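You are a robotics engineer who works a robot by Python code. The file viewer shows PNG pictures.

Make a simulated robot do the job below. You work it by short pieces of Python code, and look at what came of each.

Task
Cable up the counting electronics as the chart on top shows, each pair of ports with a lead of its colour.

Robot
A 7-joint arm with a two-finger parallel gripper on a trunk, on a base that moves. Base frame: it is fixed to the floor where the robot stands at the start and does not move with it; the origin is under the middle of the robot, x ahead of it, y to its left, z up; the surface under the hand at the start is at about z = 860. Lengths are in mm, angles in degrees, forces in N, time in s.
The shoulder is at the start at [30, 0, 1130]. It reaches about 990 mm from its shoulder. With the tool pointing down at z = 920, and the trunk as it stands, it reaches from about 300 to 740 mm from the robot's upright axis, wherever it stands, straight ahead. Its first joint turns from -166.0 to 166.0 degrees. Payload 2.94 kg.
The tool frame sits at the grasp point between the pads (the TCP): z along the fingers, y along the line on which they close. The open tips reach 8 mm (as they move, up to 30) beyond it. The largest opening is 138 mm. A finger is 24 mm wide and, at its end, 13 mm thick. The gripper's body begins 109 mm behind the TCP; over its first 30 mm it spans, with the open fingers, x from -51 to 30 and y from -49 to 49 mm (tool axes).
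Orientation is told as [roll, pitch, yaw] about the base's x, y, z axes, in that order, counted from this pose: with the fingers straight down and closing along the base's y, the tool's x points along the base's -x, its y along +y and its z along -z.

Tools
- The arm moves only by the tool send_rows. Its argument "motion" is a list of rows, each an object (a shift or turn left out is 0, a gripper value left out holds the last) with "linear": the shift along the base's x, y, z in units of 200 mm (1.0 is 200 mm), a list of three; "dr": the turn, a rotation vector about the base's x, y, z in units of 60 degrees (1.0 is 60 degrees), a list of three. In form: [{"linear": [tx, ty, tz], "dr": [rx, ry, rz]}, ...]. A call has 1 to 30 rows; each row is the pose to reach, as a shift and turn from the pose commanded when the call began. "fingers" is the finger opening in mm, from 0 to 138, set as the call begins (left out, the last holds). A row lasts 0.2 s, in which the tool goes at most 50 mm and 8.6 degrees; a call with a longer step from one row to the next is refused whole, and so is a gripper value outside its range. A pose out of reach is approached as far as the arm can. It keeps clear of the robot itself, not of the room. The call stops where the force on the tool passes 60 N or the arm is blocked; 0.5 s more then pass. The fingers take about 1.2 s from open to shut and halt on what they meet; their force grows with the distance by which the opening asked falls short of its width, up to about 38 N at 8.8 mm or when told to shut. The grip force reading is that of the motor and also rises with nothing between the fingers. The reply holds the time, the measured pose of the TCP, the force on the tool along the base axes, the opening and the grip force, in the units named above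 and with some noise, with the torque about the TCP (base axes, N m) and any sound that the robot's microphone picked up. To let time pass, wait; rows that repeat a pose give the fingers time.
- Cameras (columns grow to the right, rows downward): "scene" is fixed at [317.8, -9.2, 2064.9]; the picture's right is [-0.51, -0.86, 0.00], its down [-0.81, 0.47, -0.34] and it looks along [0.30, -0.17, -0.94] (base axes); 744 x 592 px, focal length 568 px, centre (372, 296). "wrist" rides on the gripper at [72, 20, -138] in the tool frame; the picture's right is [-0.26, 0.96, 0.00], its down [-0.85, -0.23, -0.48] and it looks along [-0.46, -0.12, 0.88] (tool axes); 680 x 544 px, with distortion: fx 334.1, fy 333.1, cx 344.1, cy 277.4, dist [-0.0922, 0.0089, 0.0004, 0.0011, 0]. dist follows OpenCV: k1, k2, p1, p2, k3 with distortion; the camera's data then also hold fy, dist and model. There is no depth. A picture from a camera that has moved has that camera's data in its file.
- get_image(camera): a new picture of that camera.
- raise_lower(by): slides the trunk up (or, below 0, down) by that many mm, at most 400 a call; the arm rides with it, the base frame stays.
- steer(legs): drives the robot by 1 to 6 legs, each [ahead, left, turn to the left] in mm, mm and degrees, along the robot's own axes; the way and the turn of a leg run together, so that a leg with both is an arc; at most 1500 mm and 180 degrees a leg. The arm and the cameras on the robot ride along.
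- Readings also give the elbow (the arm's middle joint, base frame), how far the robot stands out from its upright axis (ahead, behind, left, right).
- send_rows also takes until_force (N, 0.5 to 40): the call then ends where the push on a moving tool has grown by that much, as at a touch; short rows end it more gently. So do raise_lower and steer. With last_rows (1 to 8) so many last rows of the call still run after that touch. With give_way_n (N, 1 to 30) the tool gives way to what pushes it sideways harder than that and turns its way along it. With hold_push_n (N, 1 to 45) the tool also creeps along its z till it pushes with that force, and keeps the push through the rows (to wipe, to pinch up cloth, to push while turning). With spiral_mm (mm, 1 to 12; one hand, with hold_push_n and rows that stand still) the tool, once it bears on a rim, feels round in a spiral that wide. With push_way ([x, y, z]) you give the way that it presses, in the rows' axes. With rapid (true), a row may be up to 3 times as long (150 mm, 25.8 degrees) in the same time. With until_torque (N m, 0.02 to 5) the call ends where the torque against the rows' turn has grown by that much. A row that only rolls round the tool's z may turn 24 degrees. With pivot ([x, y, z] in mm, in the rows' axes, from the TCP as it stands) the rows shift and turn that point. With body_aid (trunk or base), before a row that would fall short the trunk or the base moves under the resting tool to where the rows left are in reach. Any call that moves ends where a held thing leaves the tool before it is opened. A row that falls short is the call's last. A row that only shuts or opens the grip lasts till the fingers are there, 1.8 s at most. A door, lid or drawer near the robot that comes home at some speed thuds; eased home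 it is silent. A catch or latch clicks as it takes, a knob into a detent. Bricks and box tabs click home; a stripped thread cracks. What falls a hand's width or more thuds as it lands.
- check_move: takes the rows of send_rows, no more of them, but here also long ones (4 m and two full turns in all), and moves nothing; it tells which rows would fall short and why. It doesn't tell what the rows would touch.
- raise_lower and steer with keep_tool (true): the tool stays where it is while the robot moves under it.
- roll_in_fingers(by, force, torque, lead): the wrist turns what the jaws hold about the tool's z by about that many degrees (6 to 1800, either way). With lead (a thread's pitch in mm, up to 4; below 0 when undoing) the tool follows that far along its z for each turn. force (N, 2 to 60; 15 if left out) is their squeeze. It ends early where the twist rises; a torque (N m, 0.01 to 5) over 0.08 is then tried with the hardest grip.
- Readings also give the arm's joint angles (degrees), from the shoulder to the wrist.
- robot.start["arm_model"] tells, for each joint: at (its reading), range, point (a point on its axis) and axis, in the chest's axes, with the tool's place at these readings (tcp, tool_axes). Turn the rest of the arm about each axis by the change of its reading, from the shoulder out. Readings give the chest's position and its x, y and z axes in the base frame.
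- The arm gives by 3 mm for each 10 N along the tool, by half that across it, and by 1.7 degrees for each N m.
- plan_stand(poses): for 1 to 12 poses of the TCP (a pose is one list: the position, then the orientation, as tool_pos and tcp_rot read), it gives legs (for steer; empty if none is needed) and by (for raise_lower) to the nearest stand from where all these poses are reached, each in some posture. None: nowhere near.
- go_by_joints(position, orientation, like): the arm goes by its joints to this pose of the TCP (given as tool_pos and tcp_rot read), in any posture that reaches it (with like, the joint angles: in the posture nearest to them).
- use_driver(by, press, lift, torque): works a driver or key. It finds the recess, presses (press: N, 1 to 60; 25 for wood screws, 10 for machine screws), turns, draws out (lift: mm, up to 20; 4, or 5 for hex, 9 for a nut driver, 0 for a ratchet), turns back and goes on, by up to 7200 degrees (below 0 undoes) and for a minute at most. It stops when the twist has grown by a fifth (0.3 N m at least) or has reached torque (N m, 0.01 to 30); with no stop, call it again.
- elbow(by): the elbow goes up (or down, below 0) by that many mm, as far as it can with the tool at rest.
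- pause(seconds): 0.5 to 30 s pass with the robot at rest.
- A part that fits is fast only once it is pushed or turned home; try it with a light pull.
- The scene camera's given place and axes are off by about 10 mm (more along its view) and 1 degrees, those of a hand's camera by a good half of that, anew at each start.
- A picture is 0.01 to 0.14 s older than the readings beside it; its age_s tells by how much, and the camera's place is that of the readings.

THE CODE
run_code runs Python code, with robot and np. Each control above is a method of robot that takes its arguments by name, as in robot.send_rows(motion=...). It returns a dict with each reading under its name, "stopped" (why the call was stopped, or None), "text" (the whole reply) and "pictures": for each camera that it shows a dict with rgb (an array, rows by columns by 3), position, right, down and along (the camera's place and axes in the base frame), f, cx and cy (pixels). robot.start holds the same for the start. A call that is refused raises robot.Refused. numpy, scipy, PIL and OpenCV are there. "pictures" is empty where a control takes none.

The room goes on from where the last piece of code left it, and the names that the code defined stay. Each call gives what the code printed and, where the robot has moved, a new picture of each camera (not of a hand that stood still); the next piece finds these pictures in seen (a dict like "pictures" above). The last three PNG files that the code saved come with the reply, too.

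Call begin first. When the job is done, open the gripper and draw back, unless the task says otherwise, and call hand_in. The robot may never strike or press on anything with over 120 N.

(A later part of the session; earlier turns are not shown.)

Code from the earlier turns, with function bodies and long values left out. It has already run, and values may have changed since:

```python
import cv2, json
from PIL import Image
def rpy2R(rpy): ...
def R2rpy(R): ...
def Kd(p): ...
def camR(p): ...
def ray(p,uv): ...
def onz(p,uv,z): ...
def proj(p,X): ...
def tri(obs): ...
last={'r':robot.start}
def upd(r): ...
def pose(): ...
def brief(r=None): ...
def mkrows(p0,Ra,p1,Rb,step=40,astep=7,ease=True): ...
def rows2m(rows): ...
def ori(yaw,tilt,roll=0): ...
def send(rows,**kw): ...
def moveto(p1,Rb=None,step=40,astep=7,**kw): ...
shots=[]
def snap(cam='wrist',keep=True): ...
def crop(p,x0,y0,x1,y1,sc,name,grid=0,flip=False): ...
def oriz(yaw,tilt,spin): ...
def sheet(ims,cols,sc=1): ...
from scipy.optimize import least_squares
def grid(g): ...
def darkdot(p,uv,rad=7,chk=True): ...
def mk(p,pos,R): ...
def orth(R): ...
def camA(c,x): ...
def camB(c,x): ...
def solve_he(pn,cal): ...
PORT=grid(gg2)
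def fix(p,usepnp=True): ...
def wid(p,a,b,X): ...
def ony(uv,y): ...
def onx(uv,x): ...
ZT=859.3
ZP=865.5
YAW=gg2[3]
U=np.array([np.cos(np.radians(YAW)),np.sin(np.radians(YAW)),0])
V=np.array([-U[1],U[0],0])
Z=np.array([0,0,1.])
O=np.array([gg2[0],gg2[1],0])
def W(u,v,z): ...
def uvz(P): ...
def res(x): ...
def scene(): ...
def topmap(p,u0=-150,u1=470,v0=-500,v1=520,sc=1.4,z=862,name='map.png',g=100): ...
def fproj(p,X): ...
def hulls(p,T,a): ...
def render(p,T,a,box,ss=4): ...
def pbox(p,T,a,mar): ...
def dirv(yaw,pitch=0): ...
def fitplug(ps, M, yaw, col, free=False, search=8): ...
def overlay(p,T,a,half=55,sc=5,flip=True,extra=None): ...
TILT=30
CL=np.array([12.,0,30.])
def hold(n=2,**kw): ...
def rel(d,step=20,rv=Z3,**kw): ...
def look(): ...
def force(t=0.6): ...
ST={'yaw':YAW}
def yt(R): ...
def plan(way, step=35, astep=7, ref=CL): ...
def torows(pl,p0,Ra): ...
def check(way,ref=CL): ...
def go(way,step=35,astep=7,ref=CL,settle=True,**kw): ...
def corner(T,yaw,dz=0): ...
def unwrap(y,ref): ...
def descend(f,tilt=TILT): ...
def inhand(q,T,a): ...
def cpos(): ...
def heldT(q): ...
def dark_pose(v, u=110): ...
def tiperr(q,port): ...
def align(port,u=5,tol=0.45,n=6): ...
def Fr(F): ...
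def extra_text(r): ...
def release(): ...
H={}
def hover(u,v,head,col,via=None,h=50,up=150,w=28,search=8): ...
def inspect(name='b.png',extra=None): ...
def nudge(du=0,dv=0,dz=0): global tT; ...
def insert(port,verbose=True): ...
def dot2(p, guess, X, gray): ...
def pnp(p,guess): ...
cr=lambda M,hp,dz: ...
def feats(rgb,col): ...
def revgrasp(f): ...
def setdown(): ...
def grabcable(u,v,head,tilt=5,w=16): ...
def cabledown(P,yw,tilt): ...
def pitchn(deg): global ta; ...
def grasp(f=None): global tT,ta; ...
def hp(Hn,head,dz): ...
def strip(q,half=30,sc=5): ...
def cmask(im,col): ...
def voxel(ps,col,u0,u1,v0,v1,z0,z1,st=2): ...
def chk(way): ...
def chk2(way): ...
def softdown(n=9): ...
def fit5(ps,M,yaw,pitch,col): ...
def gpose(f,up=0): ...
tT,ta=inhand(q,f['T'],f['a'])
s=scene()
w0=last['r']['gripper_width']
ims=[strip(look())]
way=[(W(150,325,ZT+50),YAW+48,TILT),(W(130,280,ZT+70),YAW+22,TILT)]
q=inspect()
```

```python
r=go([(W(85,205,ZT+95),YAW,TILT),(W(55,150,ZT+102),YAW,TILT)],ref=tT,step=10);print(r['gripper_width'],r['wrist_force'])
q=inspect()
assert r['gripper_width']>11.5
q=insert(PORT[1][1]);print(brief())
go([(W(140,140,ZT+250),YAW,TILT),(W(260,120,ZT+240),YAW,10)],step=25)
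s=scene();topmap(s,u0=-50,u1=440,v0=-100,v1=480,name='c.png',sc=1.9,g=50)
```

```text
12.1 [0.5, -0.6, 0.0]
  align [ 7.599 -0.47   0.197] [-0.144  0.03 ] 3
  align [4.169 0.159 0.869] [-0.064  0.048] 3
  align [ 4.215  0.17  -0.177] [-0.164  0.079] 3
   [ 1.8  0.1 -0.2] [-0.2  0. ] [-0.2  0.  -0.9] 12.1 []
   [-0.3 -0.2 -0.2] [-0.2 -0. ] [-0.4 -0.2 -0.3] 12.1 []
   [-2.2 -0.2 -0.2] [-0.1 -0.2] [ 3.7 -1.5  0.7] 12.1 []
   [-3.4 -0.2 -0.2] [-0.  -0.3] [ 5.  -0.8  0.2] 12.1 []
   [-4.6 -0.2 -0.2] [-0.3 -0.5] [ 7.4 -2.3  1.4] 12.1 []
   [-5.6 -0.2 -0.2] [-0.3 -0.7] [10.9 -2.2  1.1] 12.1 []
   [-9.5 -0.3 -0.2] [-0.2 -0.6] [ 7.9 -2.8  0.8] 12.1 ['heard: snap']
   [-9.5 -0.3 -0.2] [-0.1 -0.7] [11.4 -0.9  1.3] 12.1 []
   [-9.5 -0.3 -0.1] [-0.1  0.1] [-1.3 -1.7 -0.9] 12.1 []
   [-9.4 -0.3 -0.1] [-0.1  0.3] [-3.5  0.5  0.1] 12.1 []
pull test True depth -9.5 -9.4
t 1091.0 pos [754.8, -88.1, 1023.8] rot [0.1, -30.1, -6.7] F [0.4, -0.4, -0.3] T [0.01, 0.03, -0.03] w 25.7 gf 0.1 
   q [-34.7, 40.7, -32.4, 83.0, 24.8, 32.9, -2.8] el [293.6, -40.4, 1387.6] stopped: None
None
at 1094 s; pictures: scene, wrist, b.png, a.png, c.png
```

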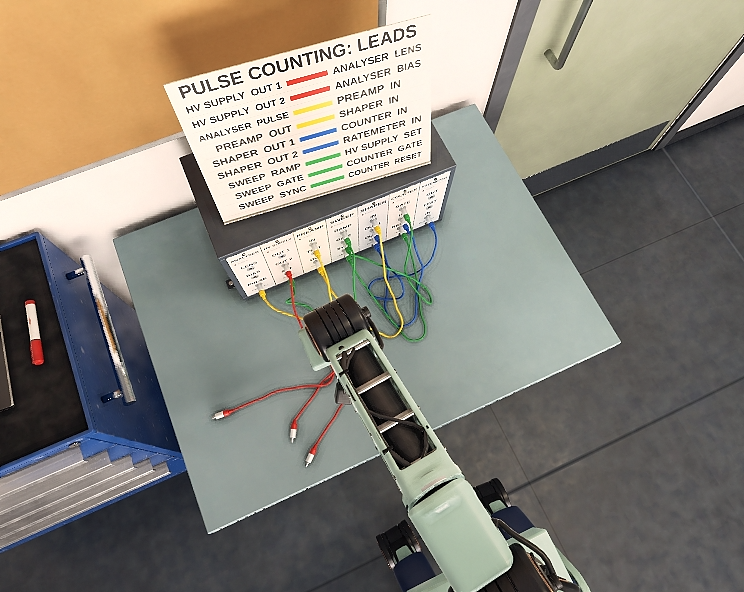

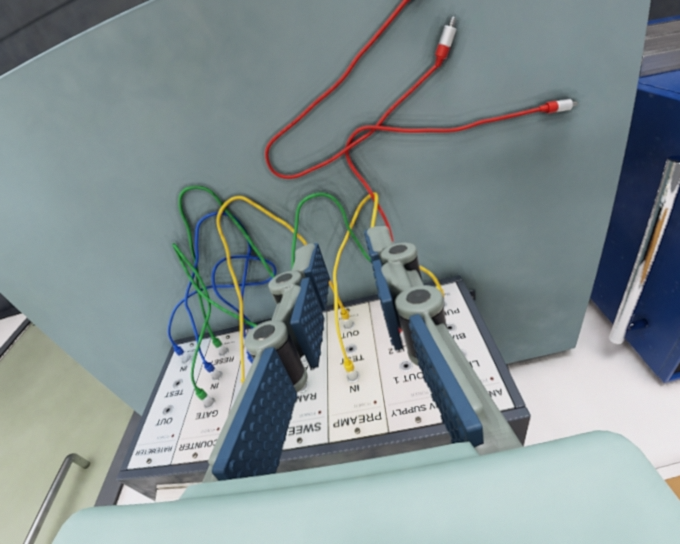

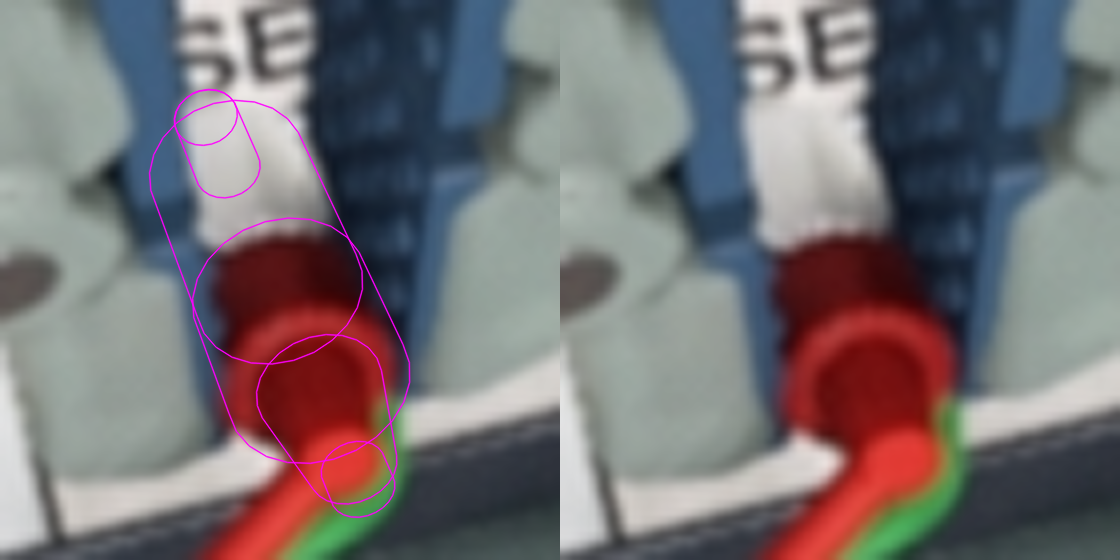

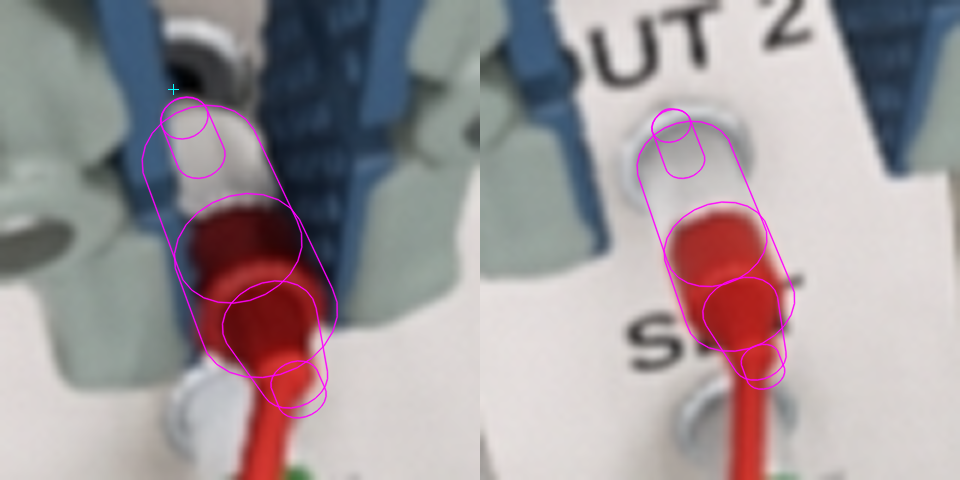

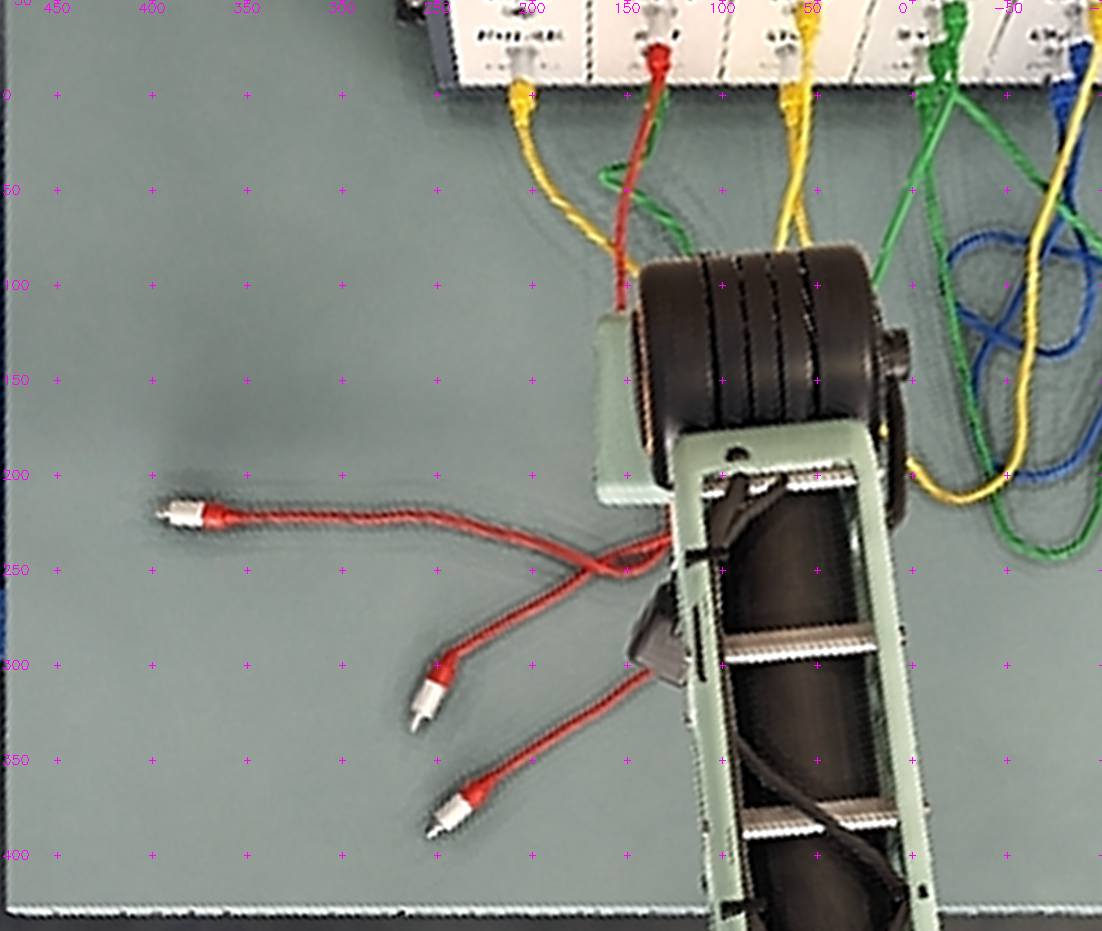

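```python
f=hover(221,376,88,'r',via=[(W(240,270,ZT+200),YAW+50,20)],up=120,w=26)
```

```text
plug [222.462 373.522 865.5  ] 86.5 q 0.87 joints [-26.5, 43.3, -4.9, 86.4, 44.6, 46.1, -95.0]
at 1097 s; pictures: scene, wrist, a.png
```

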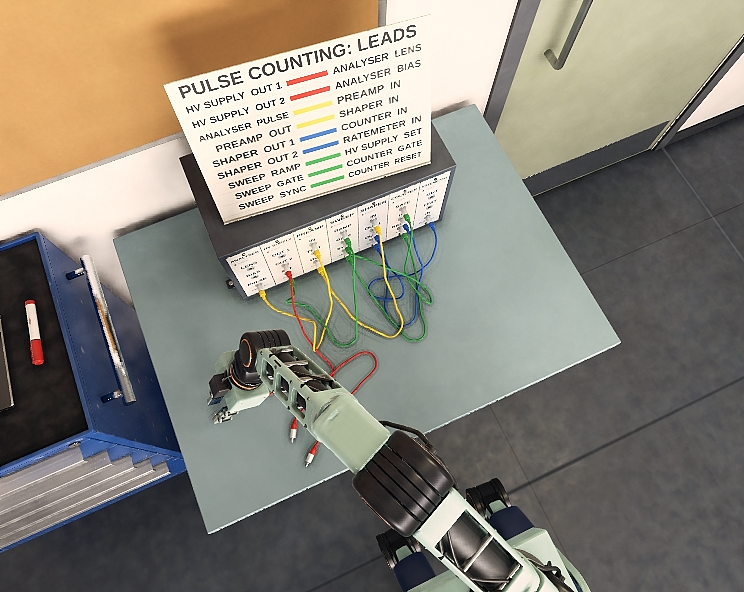

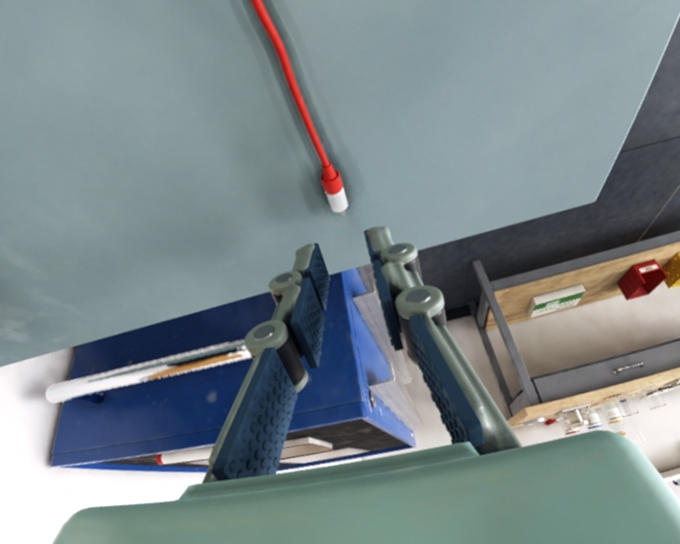

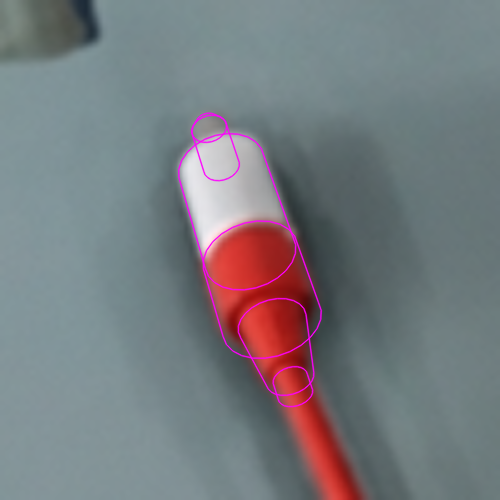

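```python
grasp();w0=last['r']['gripper_width'];ims=[strip(look())]
way=[(W(180,350,ZT+45),YAW+62,TILT),(W(140,300,ZT+60),YAW+30,TILT)]
print(check(way))
for w_ in way:
    r=go([w_],step=10,astep=4);print(r['gripper_width'],r['wrist_force'],r['joint angles']);ims.append(strip(look()))
    assert r['gripper_width']>w0-0.6
go([(dark_pose(225,95),YAW,TILT)],ref=tT,step=10,astep=4);q=inspect();print(brief())
Image.fromarray(np.hstack(ims)).save('c.png')
```

```text
touch corner err [ 1.252 -0.72   0.828] [-0.1, -0.7, 0.5]
width 11.9 37.8 [0.1, 0.2, 1.1]
in hand [-21.049   0.912  40.873] [-0.865 -0.003  0.502]
corner z 858.3276843154435 0
lifted 11.9
every row is in reach
11.9 [-0.2, -0.6, -0.9] [-30.4, 41.5, -8.9, 91.4, 48.9, 31.5, -75.9]
11.9 [-0.4, 0.0, -0.1] [-43.6, 41.1, -25.9, 94.1, 48.5, 23.9, -42.5]
t 1111.7 pos [690.8, 8.5, 951.0] rot [-0.2, -30.1, -6.1] F [0.0, -0.6, -0.5] T [-0.02, 0.01, 0.01] w 11.9 gf 38.2 
   q [-58.6, 47.6, -48.2, 96.3, 47.7, 25.7, -10.0] el [251.9, 62.5, 1360.4] stopped: None
None
at 1112 s; pictures: scene, wrist, a.png, b.png, c.png
```

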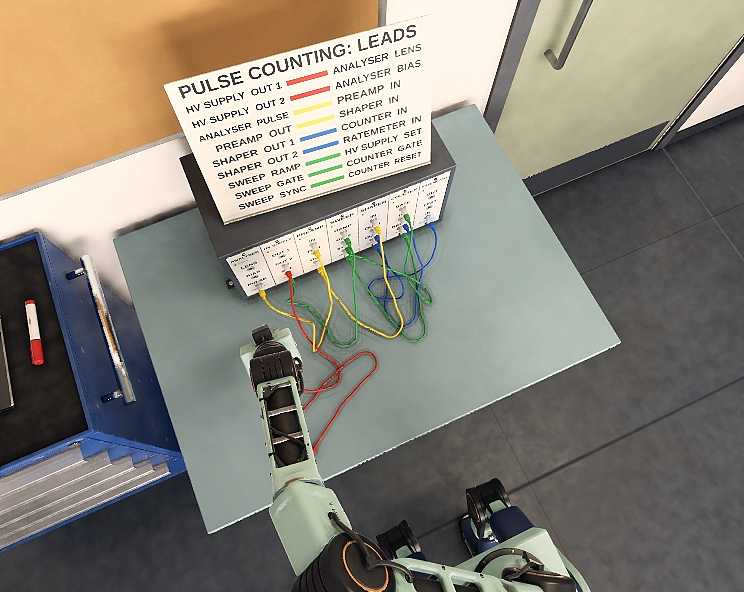

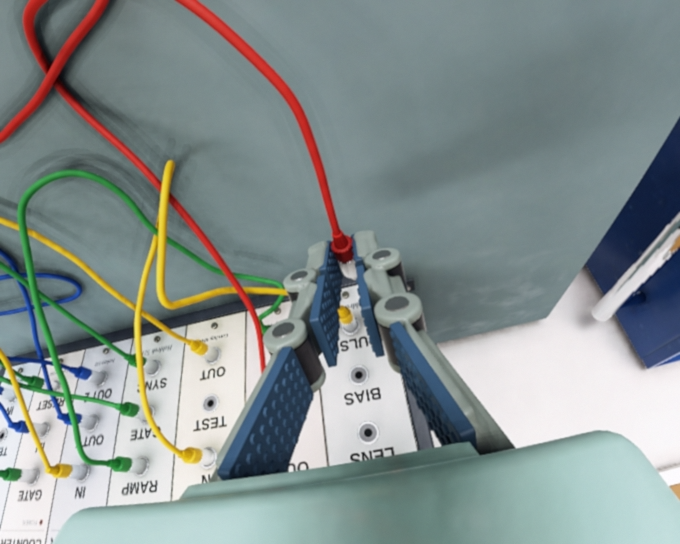

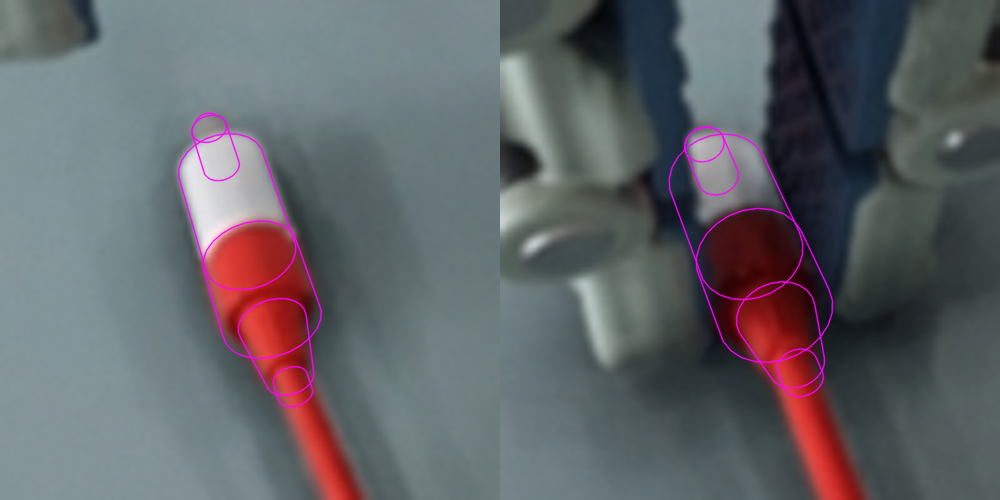

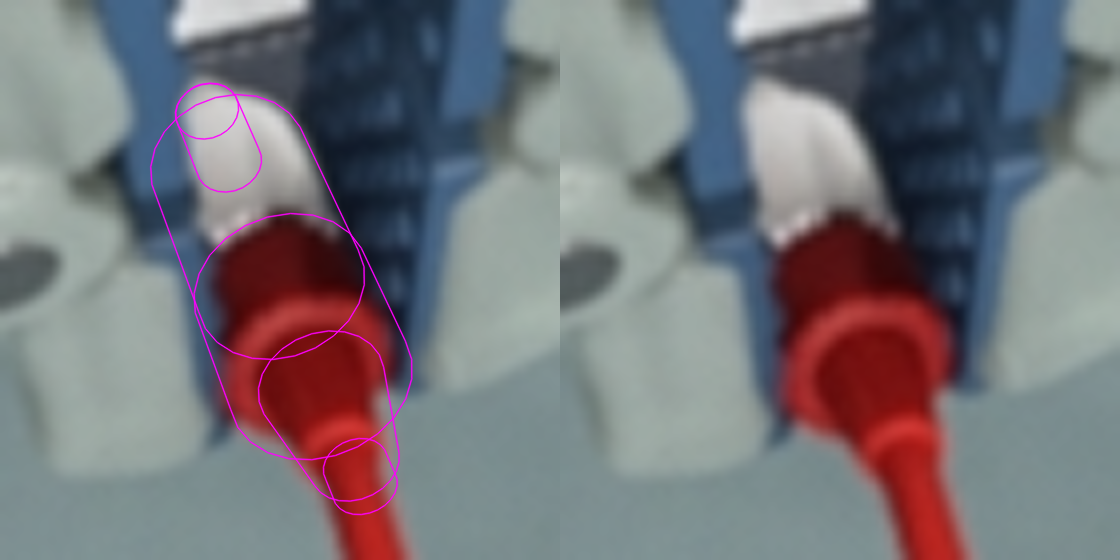

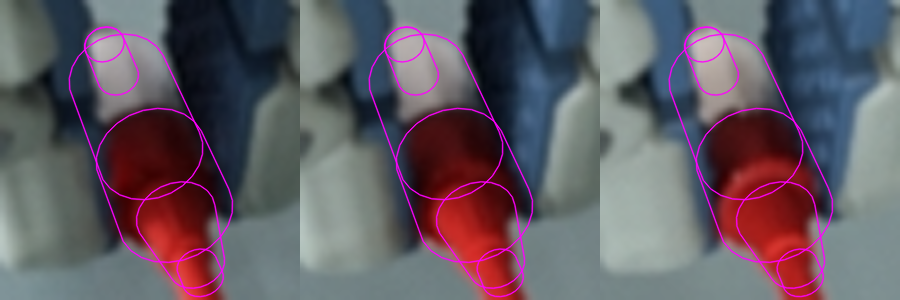

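```python
nudge(dz=0.15)
r=go([(W(65,210,ZT+100),YAW,TILT)],ref=tT,step=10);print(r['gripper_width'],r['wrist_force'])
assert r['gripper_width']>11.4
q=insert(PORT[0][1]);print(brief())
go([(W(140,200,ZT+250),YAW,TILT),(W(270,-30,ZT+260),YAW,10)],step=25)
s=scene();topmap(s,u0=-50,u1=440,v0=-100,v1=480,name='c.png',sc=1.9,g=50)
```

```text
11.9 [-0.3, -0.1, 0.4]
  align [10.777  1.812  1.73 ] [ 0.355 -0.2  ] 3
  align [ 1.651 -2.302 -1.952] [ 0.176 -0.298] 0
  align [ 5.519 -0.164  0.883] [ 0.276 -0.098] 0
  align [ 4.559  0.246 -1.317] [ 0.276 -0.098] 0
  align [ 4.668 -0.643 -0.016] [ 0.225 -0.098] 0
  align [ 4.723 -0.544 -0.184] [ 0.225 -0.198] 0
   [ 1.3 -0.3  0.3] [ 0.3 -0.2] [-0.3 -0.2  0. ] 11.9 []
   [-0.3  0.8 -0.3] [ 0.  -0.3] [ 1.6 -1.  -1. ] 11.9 []
   [-1.5 -1.4 -0.2] [-0.1 -0.5] [ 3.5 -2.6  0. ] 11.9 []
   [-3.1  0.2  0.2] [-0.1 -0.7] [ 6.2 -3.  -0.7] 11.9 []
   [-3.6  0.3 -0.8] [-0.1 -0.9] [ 9.4 -2.7 -0.2] 11.9 []
   [-7.4 -0.1  0.5] [-0.1 -0.8] [ 7.8 -1.2 -0.4] 11.9 ['heard: snap']
   [-9.2  0.3  1. ] [-0.1 -0.9] [ 8.9 -2.7  0.2] 11.9 []
   [-9.2  0.2  1.1] [-0.1 -0.3] [-2.6 -1.6 -1.2] 11.9 []
pull test True depth -9.2 -9.2
t 1129.6 pos [764.7, -21.6, 1024.5] rot [0.4, -29.8, -6.6] F [0.2, 0.4, 0.0] T [0.04, 0.0, 0.0] w 25.8 gf 0.1 
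   q [-49.4, 50.8, -51.8, 76.8, 43.7, 41.6, -6.4] el [291.0, 33.0, 1348.9] stopped: None
None
at 1134 s; pictures: scene, wrist, a.png, c.png
```

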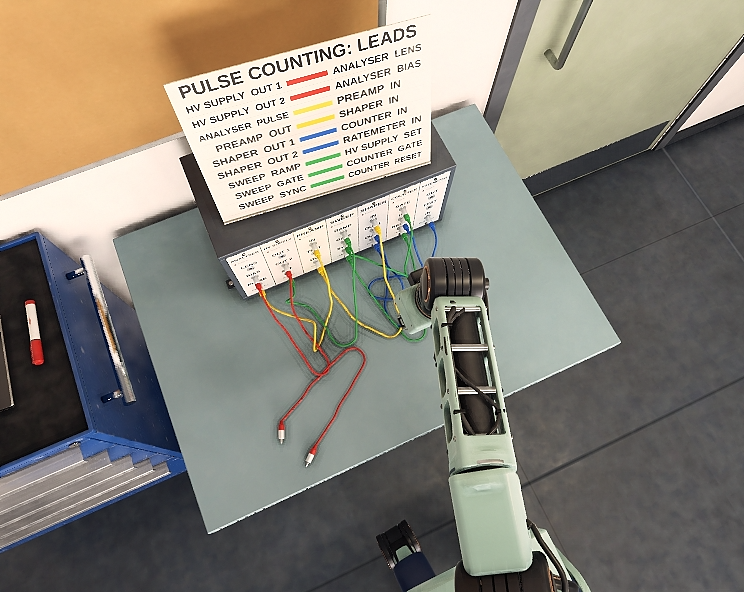

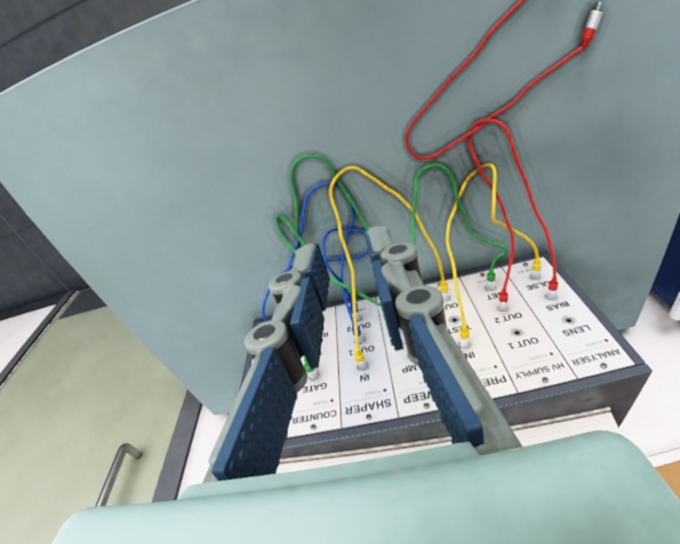

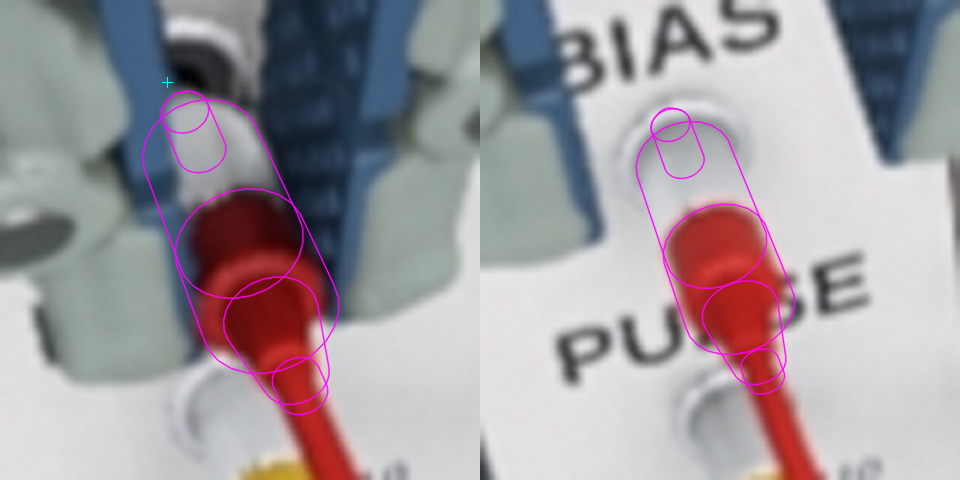

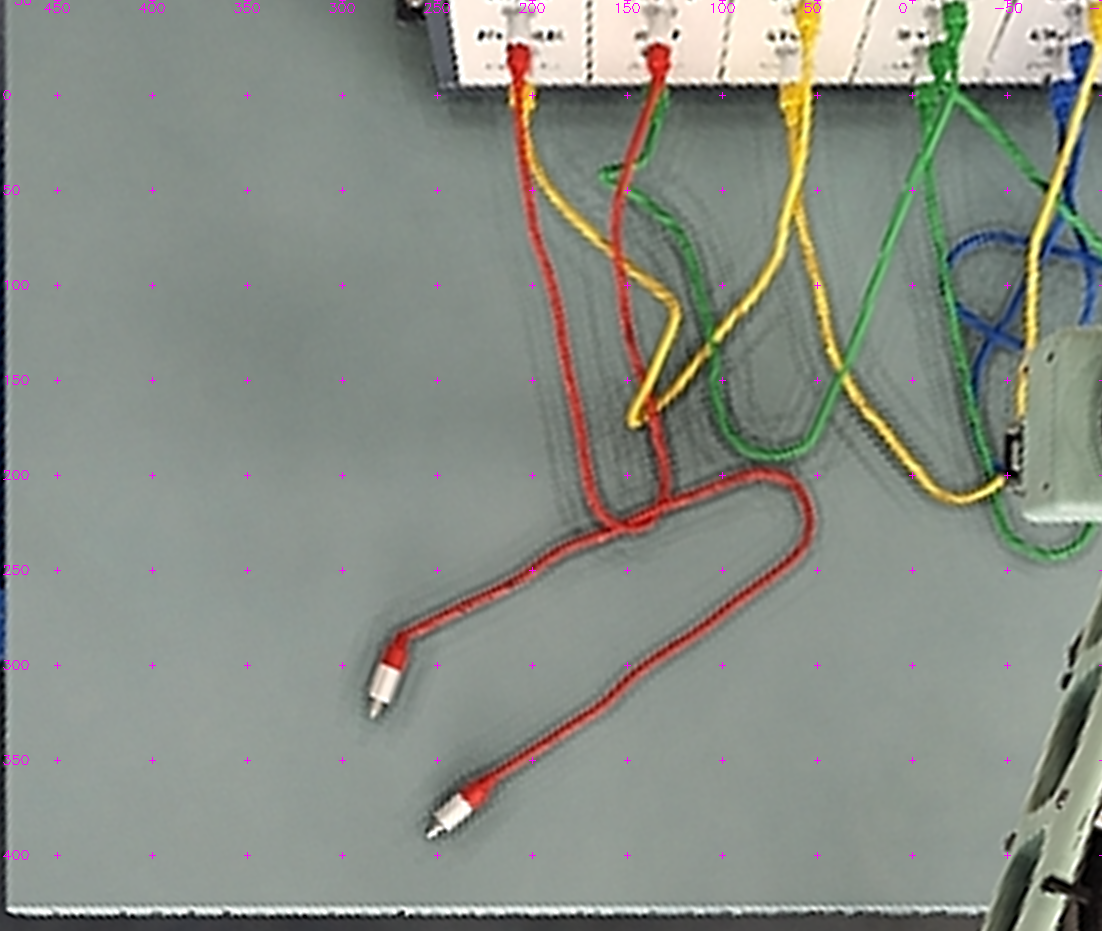

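```python
print(brief())
T=W(302,275,ZP)+dirv(YAW+163)*26.4
print(check([(W(280,150,ZT+220),YAW+80,15),(corner(T,YAW+163,120),YAW+163,TILT),(corner(T,YAW+163,0),YAW+163,TILT)]))
```

```text
t 1133.5 pos [530.1, -230.7, 1150.3] rot [0.1, -10.2, -6.0] F [0.1, 0.2, -0.4] T [0.01, 0.01, 0.02] w 25.8 gf 0.0 
   q [-53.0, 18.8, -70.6, 98.7, 22.4, 66.1, -22.9] el [168.7, -76.2, 1474.8] stopped: None
None
every row is in reach
at 1134 s; pictures: scene, wrist
```

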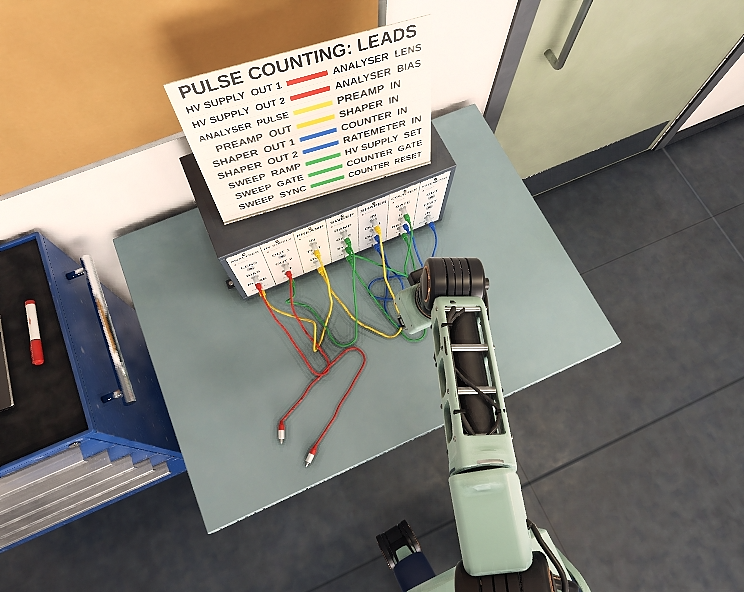

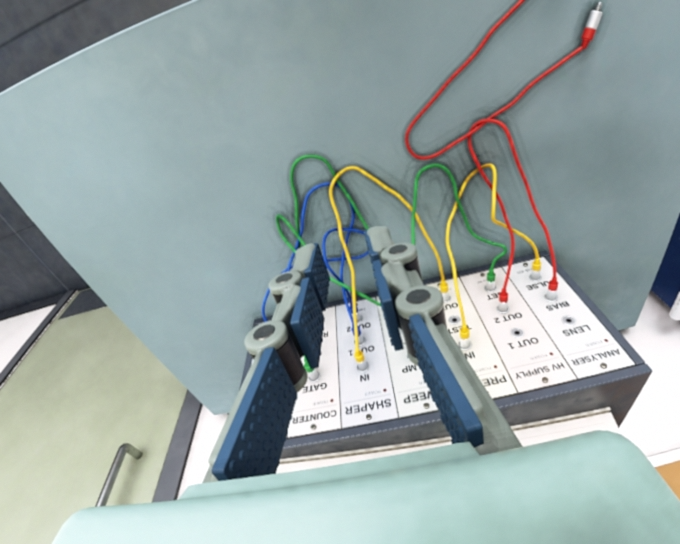

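```python
print(len(shots))
def panelmap(p,u=-3,v0=-250,v1=250,z0=870,z1=1090,sc=2.5):
    vv,zz=np.meshgrid(v1-np.arange(int((v1-v0)*sc))/sc,z1-np.arange(int((z1-z0)*sc))/sc)
    X=O-u*U+vv[...,None]*V+zz[...,None]*Z
    uv=fproj(p,X.reshape(-1,3)).reshape(*vv.shape,2).astype(np.float32)
    return cv2.remap(p['rgb'],uv[...,0],uv[...,1],cv2.INTER_CUBIC)
good=[]
for i,p in enumerate(shots):
    if p['rgb'].shape[1]!=680 or 'tp' not in p: continue
    try: q_=fix(p)
    except Exception as e: continue
    if q_['npnp']>=5: good.append(q_);print(i,q_['npnp'],uvz(q_['position']).round(0))
Image.fromarray(np.vstack([panelmap(g) for g in good[:2]])).save('a.png')
```

```text
15
0 16 [ 284.   25. 1094.]
1 15 [ 253.   41. 1027.]
2 18 [ 240.  161. 1053.]
3 14 [ 232.   96. 1063.]
4 20 [ 210.  171. 1095.]
5 20 [ 237.  -44. 1075.]
6 18 [ 223.   33. 1089.]
7 12 [ 237. -121. 1055.]
8 9 [ 236.  -94. 1031.]
9 13 [ 231. -141. 1095.]
10 17 [ 338.  -22. 1074.]
11 10 [ 221.  -20. 1035.]
12 13 [ 248.  -20. 1054.]
13 13 [ 248.  -20. 1054.]
14 16 [ 248.  -19. 1054.]
at 1134 s; pictures: a.png
```

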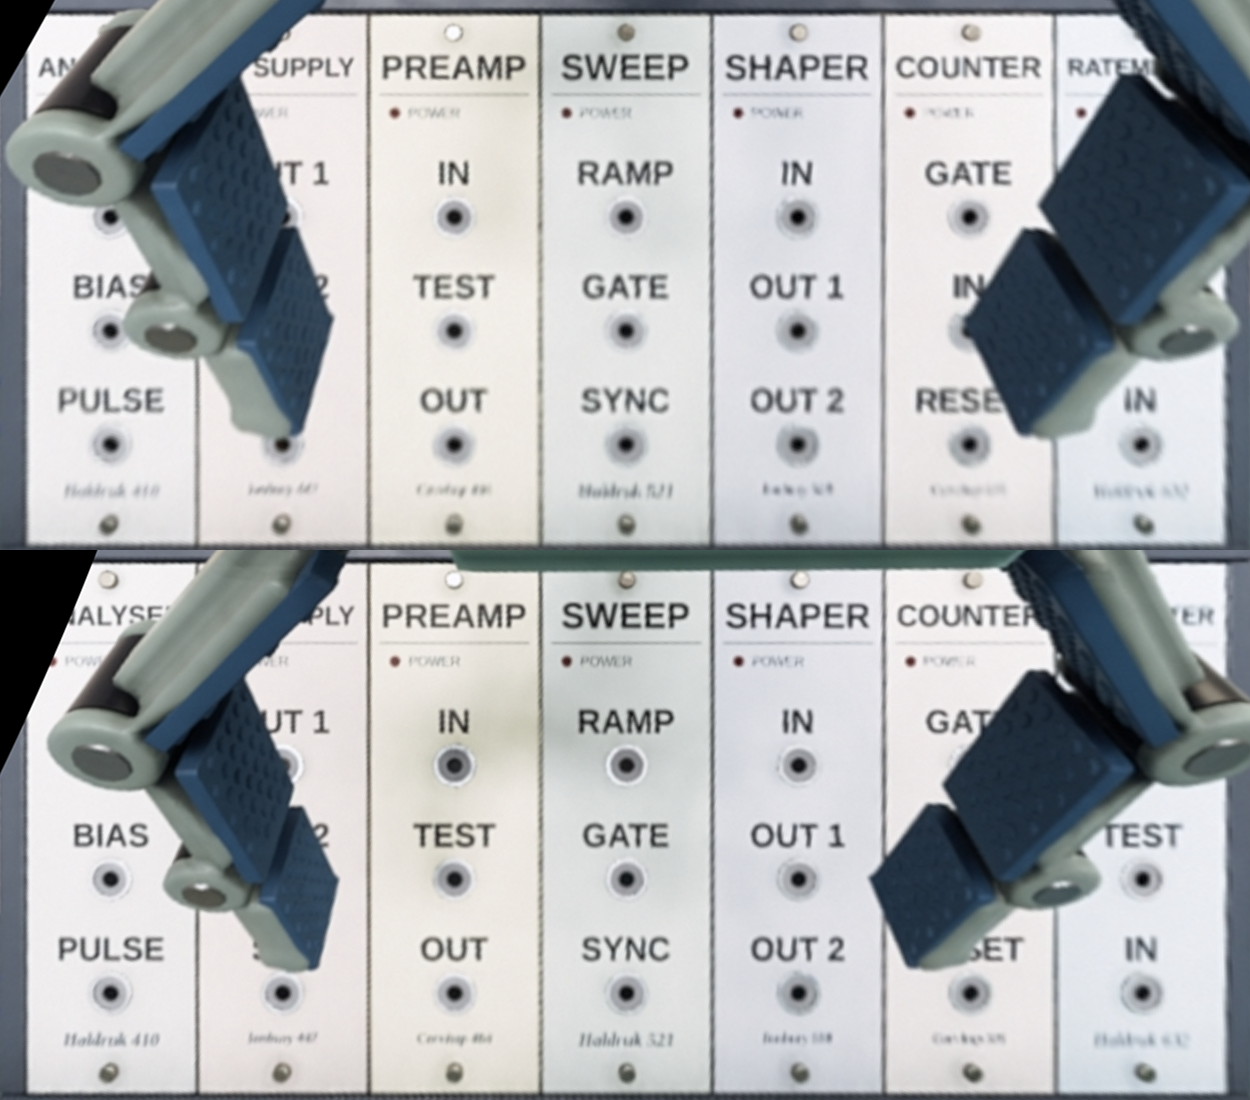

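```python
VC=[204,136,68,0,-68,-136,-204]
obs=[]
for g in good:
    gray=g['rgb'].astype(np.float32).mean(2)
    for c,v in enumerate(VC):
        d=dot2(g,g,W(-2,v+23.6,1045),gray)
        if d is not None: obs.append((g,v,d))
print(len(obs))
res=lambda x:np.concatenate([fproj(g,W(x[0],v+x[1],x[2]))-d for g,v,d in obs])
o=least_squares(res,[-2,23.6,1045],loss='soft_l1',f_scale=0.2);print(o.x,np.sqrt(np.mean(o.fun**2)),np.sqrt(np.diag(np.linalg.inv(o.jac.T@o.jac)))*np.sqrt(np.mean(o.fun**2)))
LED=np.array([W(o.x[0],v+o.x[1],o.x[2]) for v in VC])
EMPTY=[(0,0),(1,0),(2,1),(6,0),(6,1)]
def pnp(p,guess):
    G=np.vstack([[PORT[c][r] for c,r in EMPTY],LED]);gray=p['rgb'].astype(np.float32).mean(2)
    ob=[(j,dot2(p,guess,X,gray)) for j,X in enumerate(G)];ob=[(j,d) for j,d in ob if d is not None]
    for it in range(3):
        if len(ob)<1: return None
        idx=[j for j,d in ob];D=np.array([d for j,d in ob])
        def res(x): return np.r_[((fproj(camA(guess,x),G[idx])-D)/0.12).ravel(),x[:3]/0.8,x[3:]/0.1]
        o=least_squares(res,np.zeros(6),loss='soft_l1' if it<2 else 'linear',f_scale=2)
        e=np.linalg.norm(o.fun[:-6].reshape(-1,2),axis=1)*0.12
        if it<2: ob=[b for b,ee in zip(ob,e) if ee<0.7]
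    if np.abs(o.x[:3]).max()>3.5: return None
    q=camA(guess,o.x);q['npnp']=len(ob);q['epnp']=float(np.sqrt(np.mean(e**2)));q['dx']=o.x;q['idx']=idx
    return q
for g,p in zip(good[:8],shots[:8]):
    q_=fix(p);print(q_['npnp'],(q_['Tp']-g['Tp']).round(2))
q=look();print(q['npnp'],q.get('idx'),q.get('epnp'),q.get('dx'))
```

```text
35
[  -0.334   23.615 1045.466] 0.050539246341503065 [0.018 0.006 0.006]
4 [ 0.33 -0.23 -0.1 ]
4 [-0.02 -0.02 -0.05]
7 [-0.05 -0.03  0.  ]
6 [ 0.07 -0.   -0.05]
7 [ 0.06 -0.   -0.01]
10 [ 0.02  0.02 -0.  ]
6 [ 0.   -0.01 -0.11]
5 [-0.08  0.08  0.02]
3 [0, 1, 2] 0.06704054541986113 [ 0.358  0.647  0.57  -0.06   0.003  0.043]
at 1134 s; pictures: none, as the robot has not moved
```

```python
yw=YAW+80;R=ori(yw,15);P=W(280,180,ZT+240)-R@CL
r=upd(robot.go_by_joints(position=list(map(float,P)),orientation=[0.,-15.,float(yw)],like=[5,25,20,105,0,60,-75]));ST['yaw']=yw;print(brief())
f=hover(302,275,163,'r',up=130,w=26)
topmap(H['q'],u0=220,u1=420,v0=160,v1=380,name='c.png',sc=4,g=20,z=865)
```

```text
t 1136.7 pos [540.1, -16.9, 1131.9] rot [0.1, -14.9, 73.7] F [0.3, 0.4, 0.3] T [-0.01, 0.03, -0.03] w 25.8 gf 0.1 
   q [-1.8, 14.9, 14.6, 94.6, 10.8, 64.9, -68.4] el [185.4, -147.3, 1476.3] stopped: None
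None
plug [302.594 275.503 865.5  ] 158.9 q 0.78 joints [-6.3, 56.1, 28.0, 67.8, -2.4, 82.1, -134.5]
at 1140 s; pictures: scene, wrist, a.png, c.png
```

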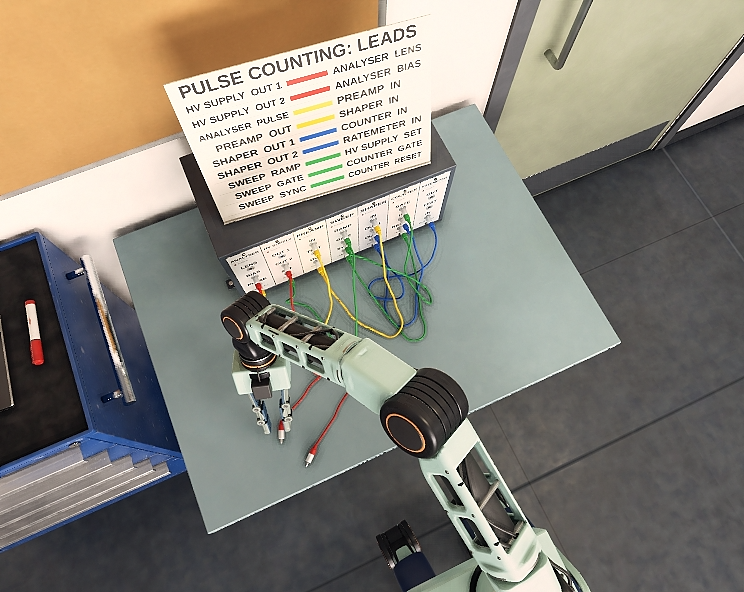

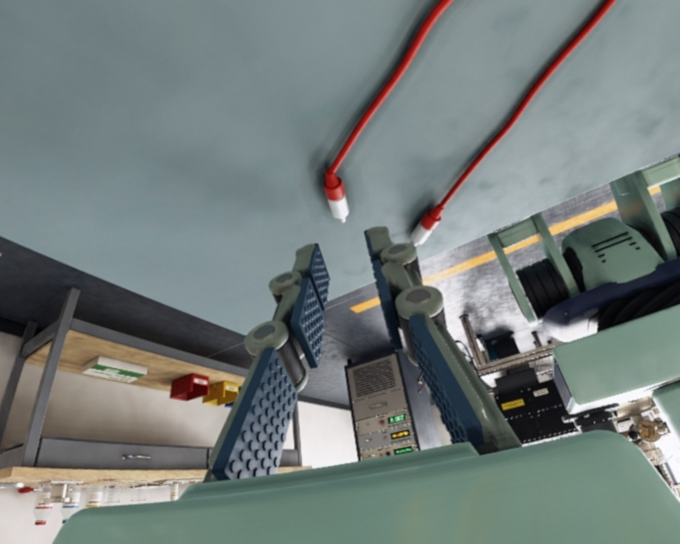

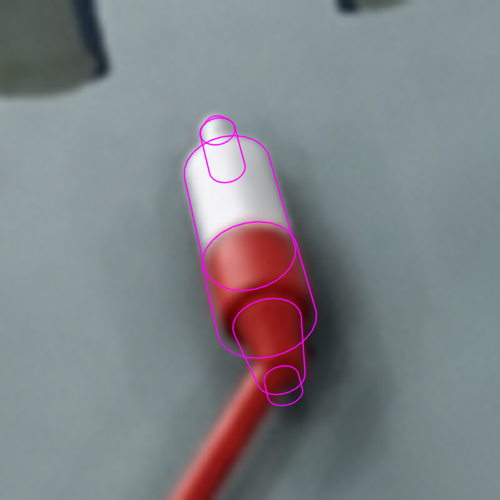

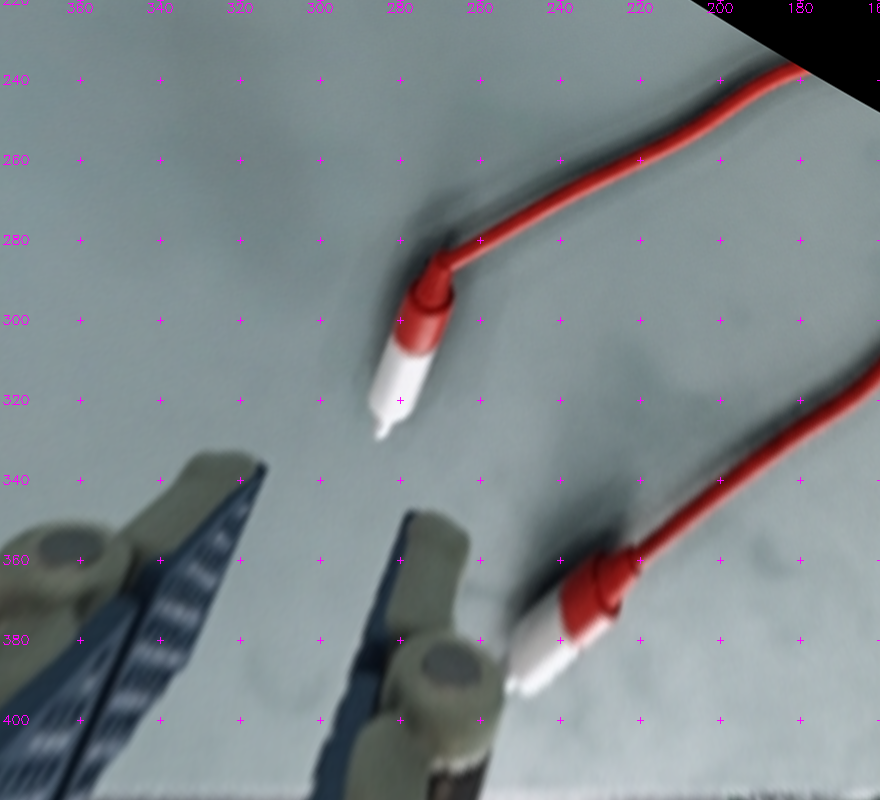

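```python
grasp();w0=last['r']['gripper_width'];ims=[strip(look())]
way=[(W(275,280,ZT+35),YAW+115,TILT),(W(205,292,ZT+50),YAW+72,TILT),(W(155,275,ZT+68),YAW+30,TILT)]
print(check(way))
for w_ in way:
    r=go([w_],step=10,astep=4);print(r['gripper_width'],r['wrist_force'],r['joint angles']);ims.append(strip(look()))
    assert r['gripper_width']>w0-0.6
go([(dark_pose(232,105),YAW,TILT)],ref=tT,step=10,astep=4);q=inspect();print(brief())
Image.fromarray(np.hstack(ims)).save('c.png')
```

```text
touch corner err [-2.019 -0.752 -0.188] [1.2, -0.3, 0.2]
width 11.8 37.6 [0.0, -0.1, -0.3]
in hand [-20.706   1.107  40.508] [-0.867  0.003  0.498]
corner z 858.3118784247538 0
lifted 11.8
every row is in reach
11.8 [-0.1, -0.6, -0.9] [2.2, 45.6, 25.7, 90.4, 14.8, 52.3, -107.2]
11.8 [0.0, 0.0, 0.1] [-3.9, 39.0, 18.4, 97.4, 26.5, 29.9, -76.8]
11.8 [-0.5, -0.2, -1.1] [-30.0, 34.9, -9.0, 99.7, 28.6, 17.5, -31.3]
t 1158.7 pos [681.4, 18.2, 955.2] rot [0.2, -29.6, -6.2] F [0.2, -0.6, -0.6] T [0.01, -0.02, 0.03] w 11.8 gf 37.5 
   q [-53.9, 42.2, -38.6, 97.2, 30.0, 22.4, 3.8] el [253.0, 35.7, 1384.9] stopped: None
None
at 1159 s; pictures: scene, wrist, a.png, b.png, c.png
```

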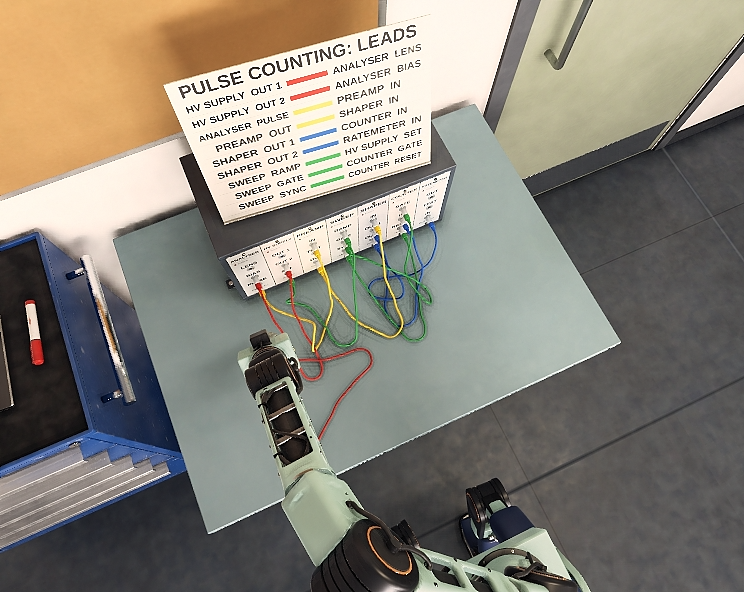

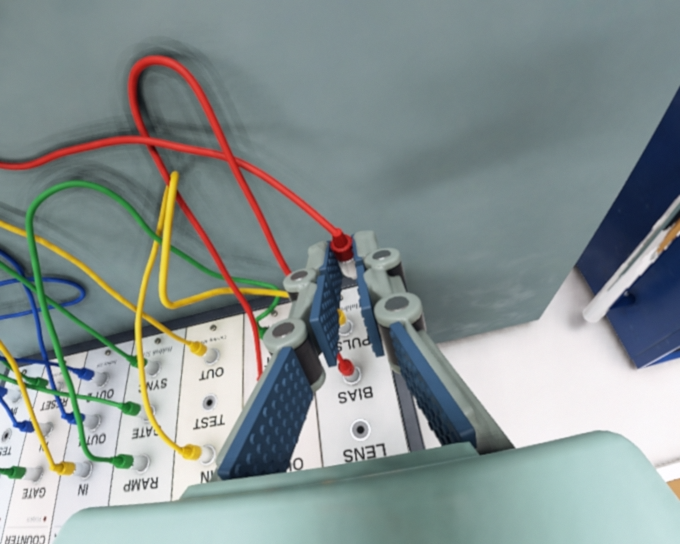

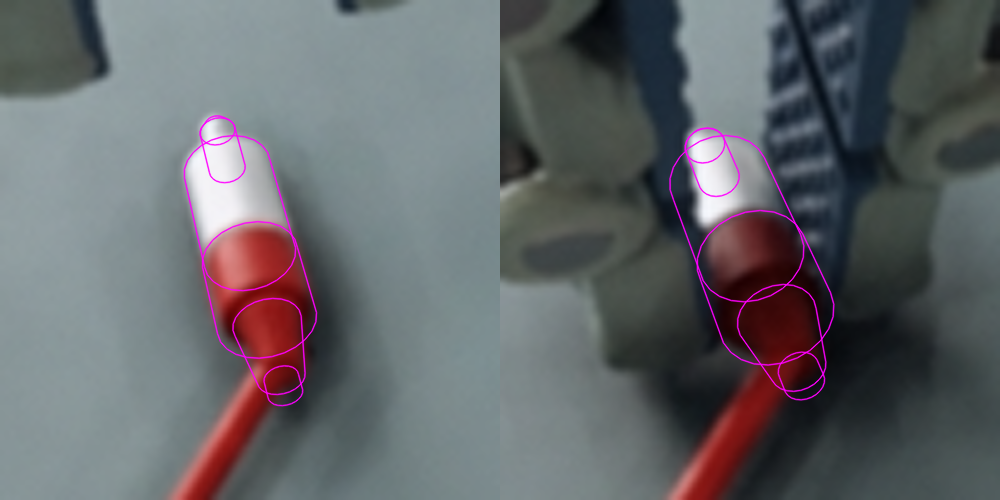

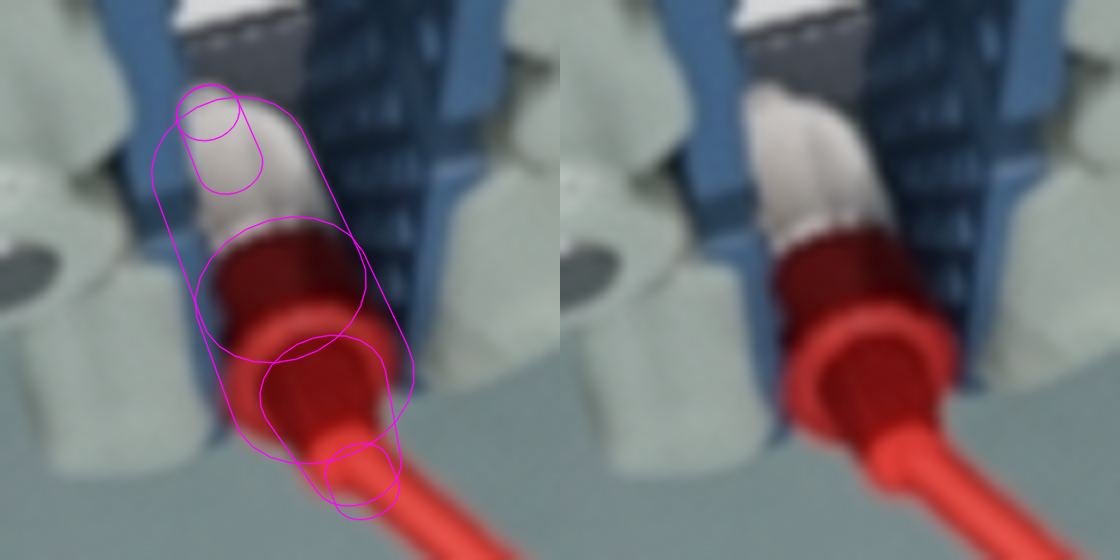

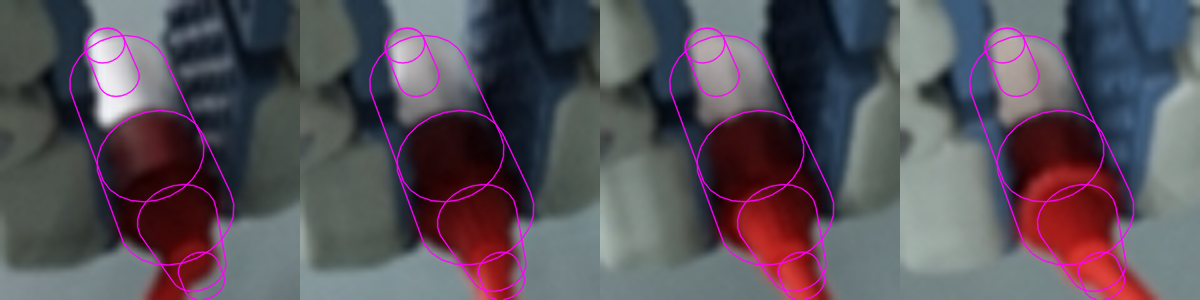

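```python
r=go([(W(135,225,ZT+125),YAW,TILT),(W(130,160,ZT+150),YAW,TILT),(W(60,137,ZT+147),YAW,TILT)],ref=tT,step=10);print(r['gripper_width'],r['wrist_force'])
q=inspect();print(q['npnp'],q.get('idx'),q.get('dx'),tiperr(q,PORT[1][0]))
```

```text
11.8 [-0.4, -0.3, -0.1]
4 [0, 3, 4, 8] [ 0.621  0.137  0.209 -0.01  -0.198 -0.006] (array([60.332, -0.833,  2.881]), array([-0.139,  0.362]))
at 1164 s; pictures: scene, wrist, b.png
```

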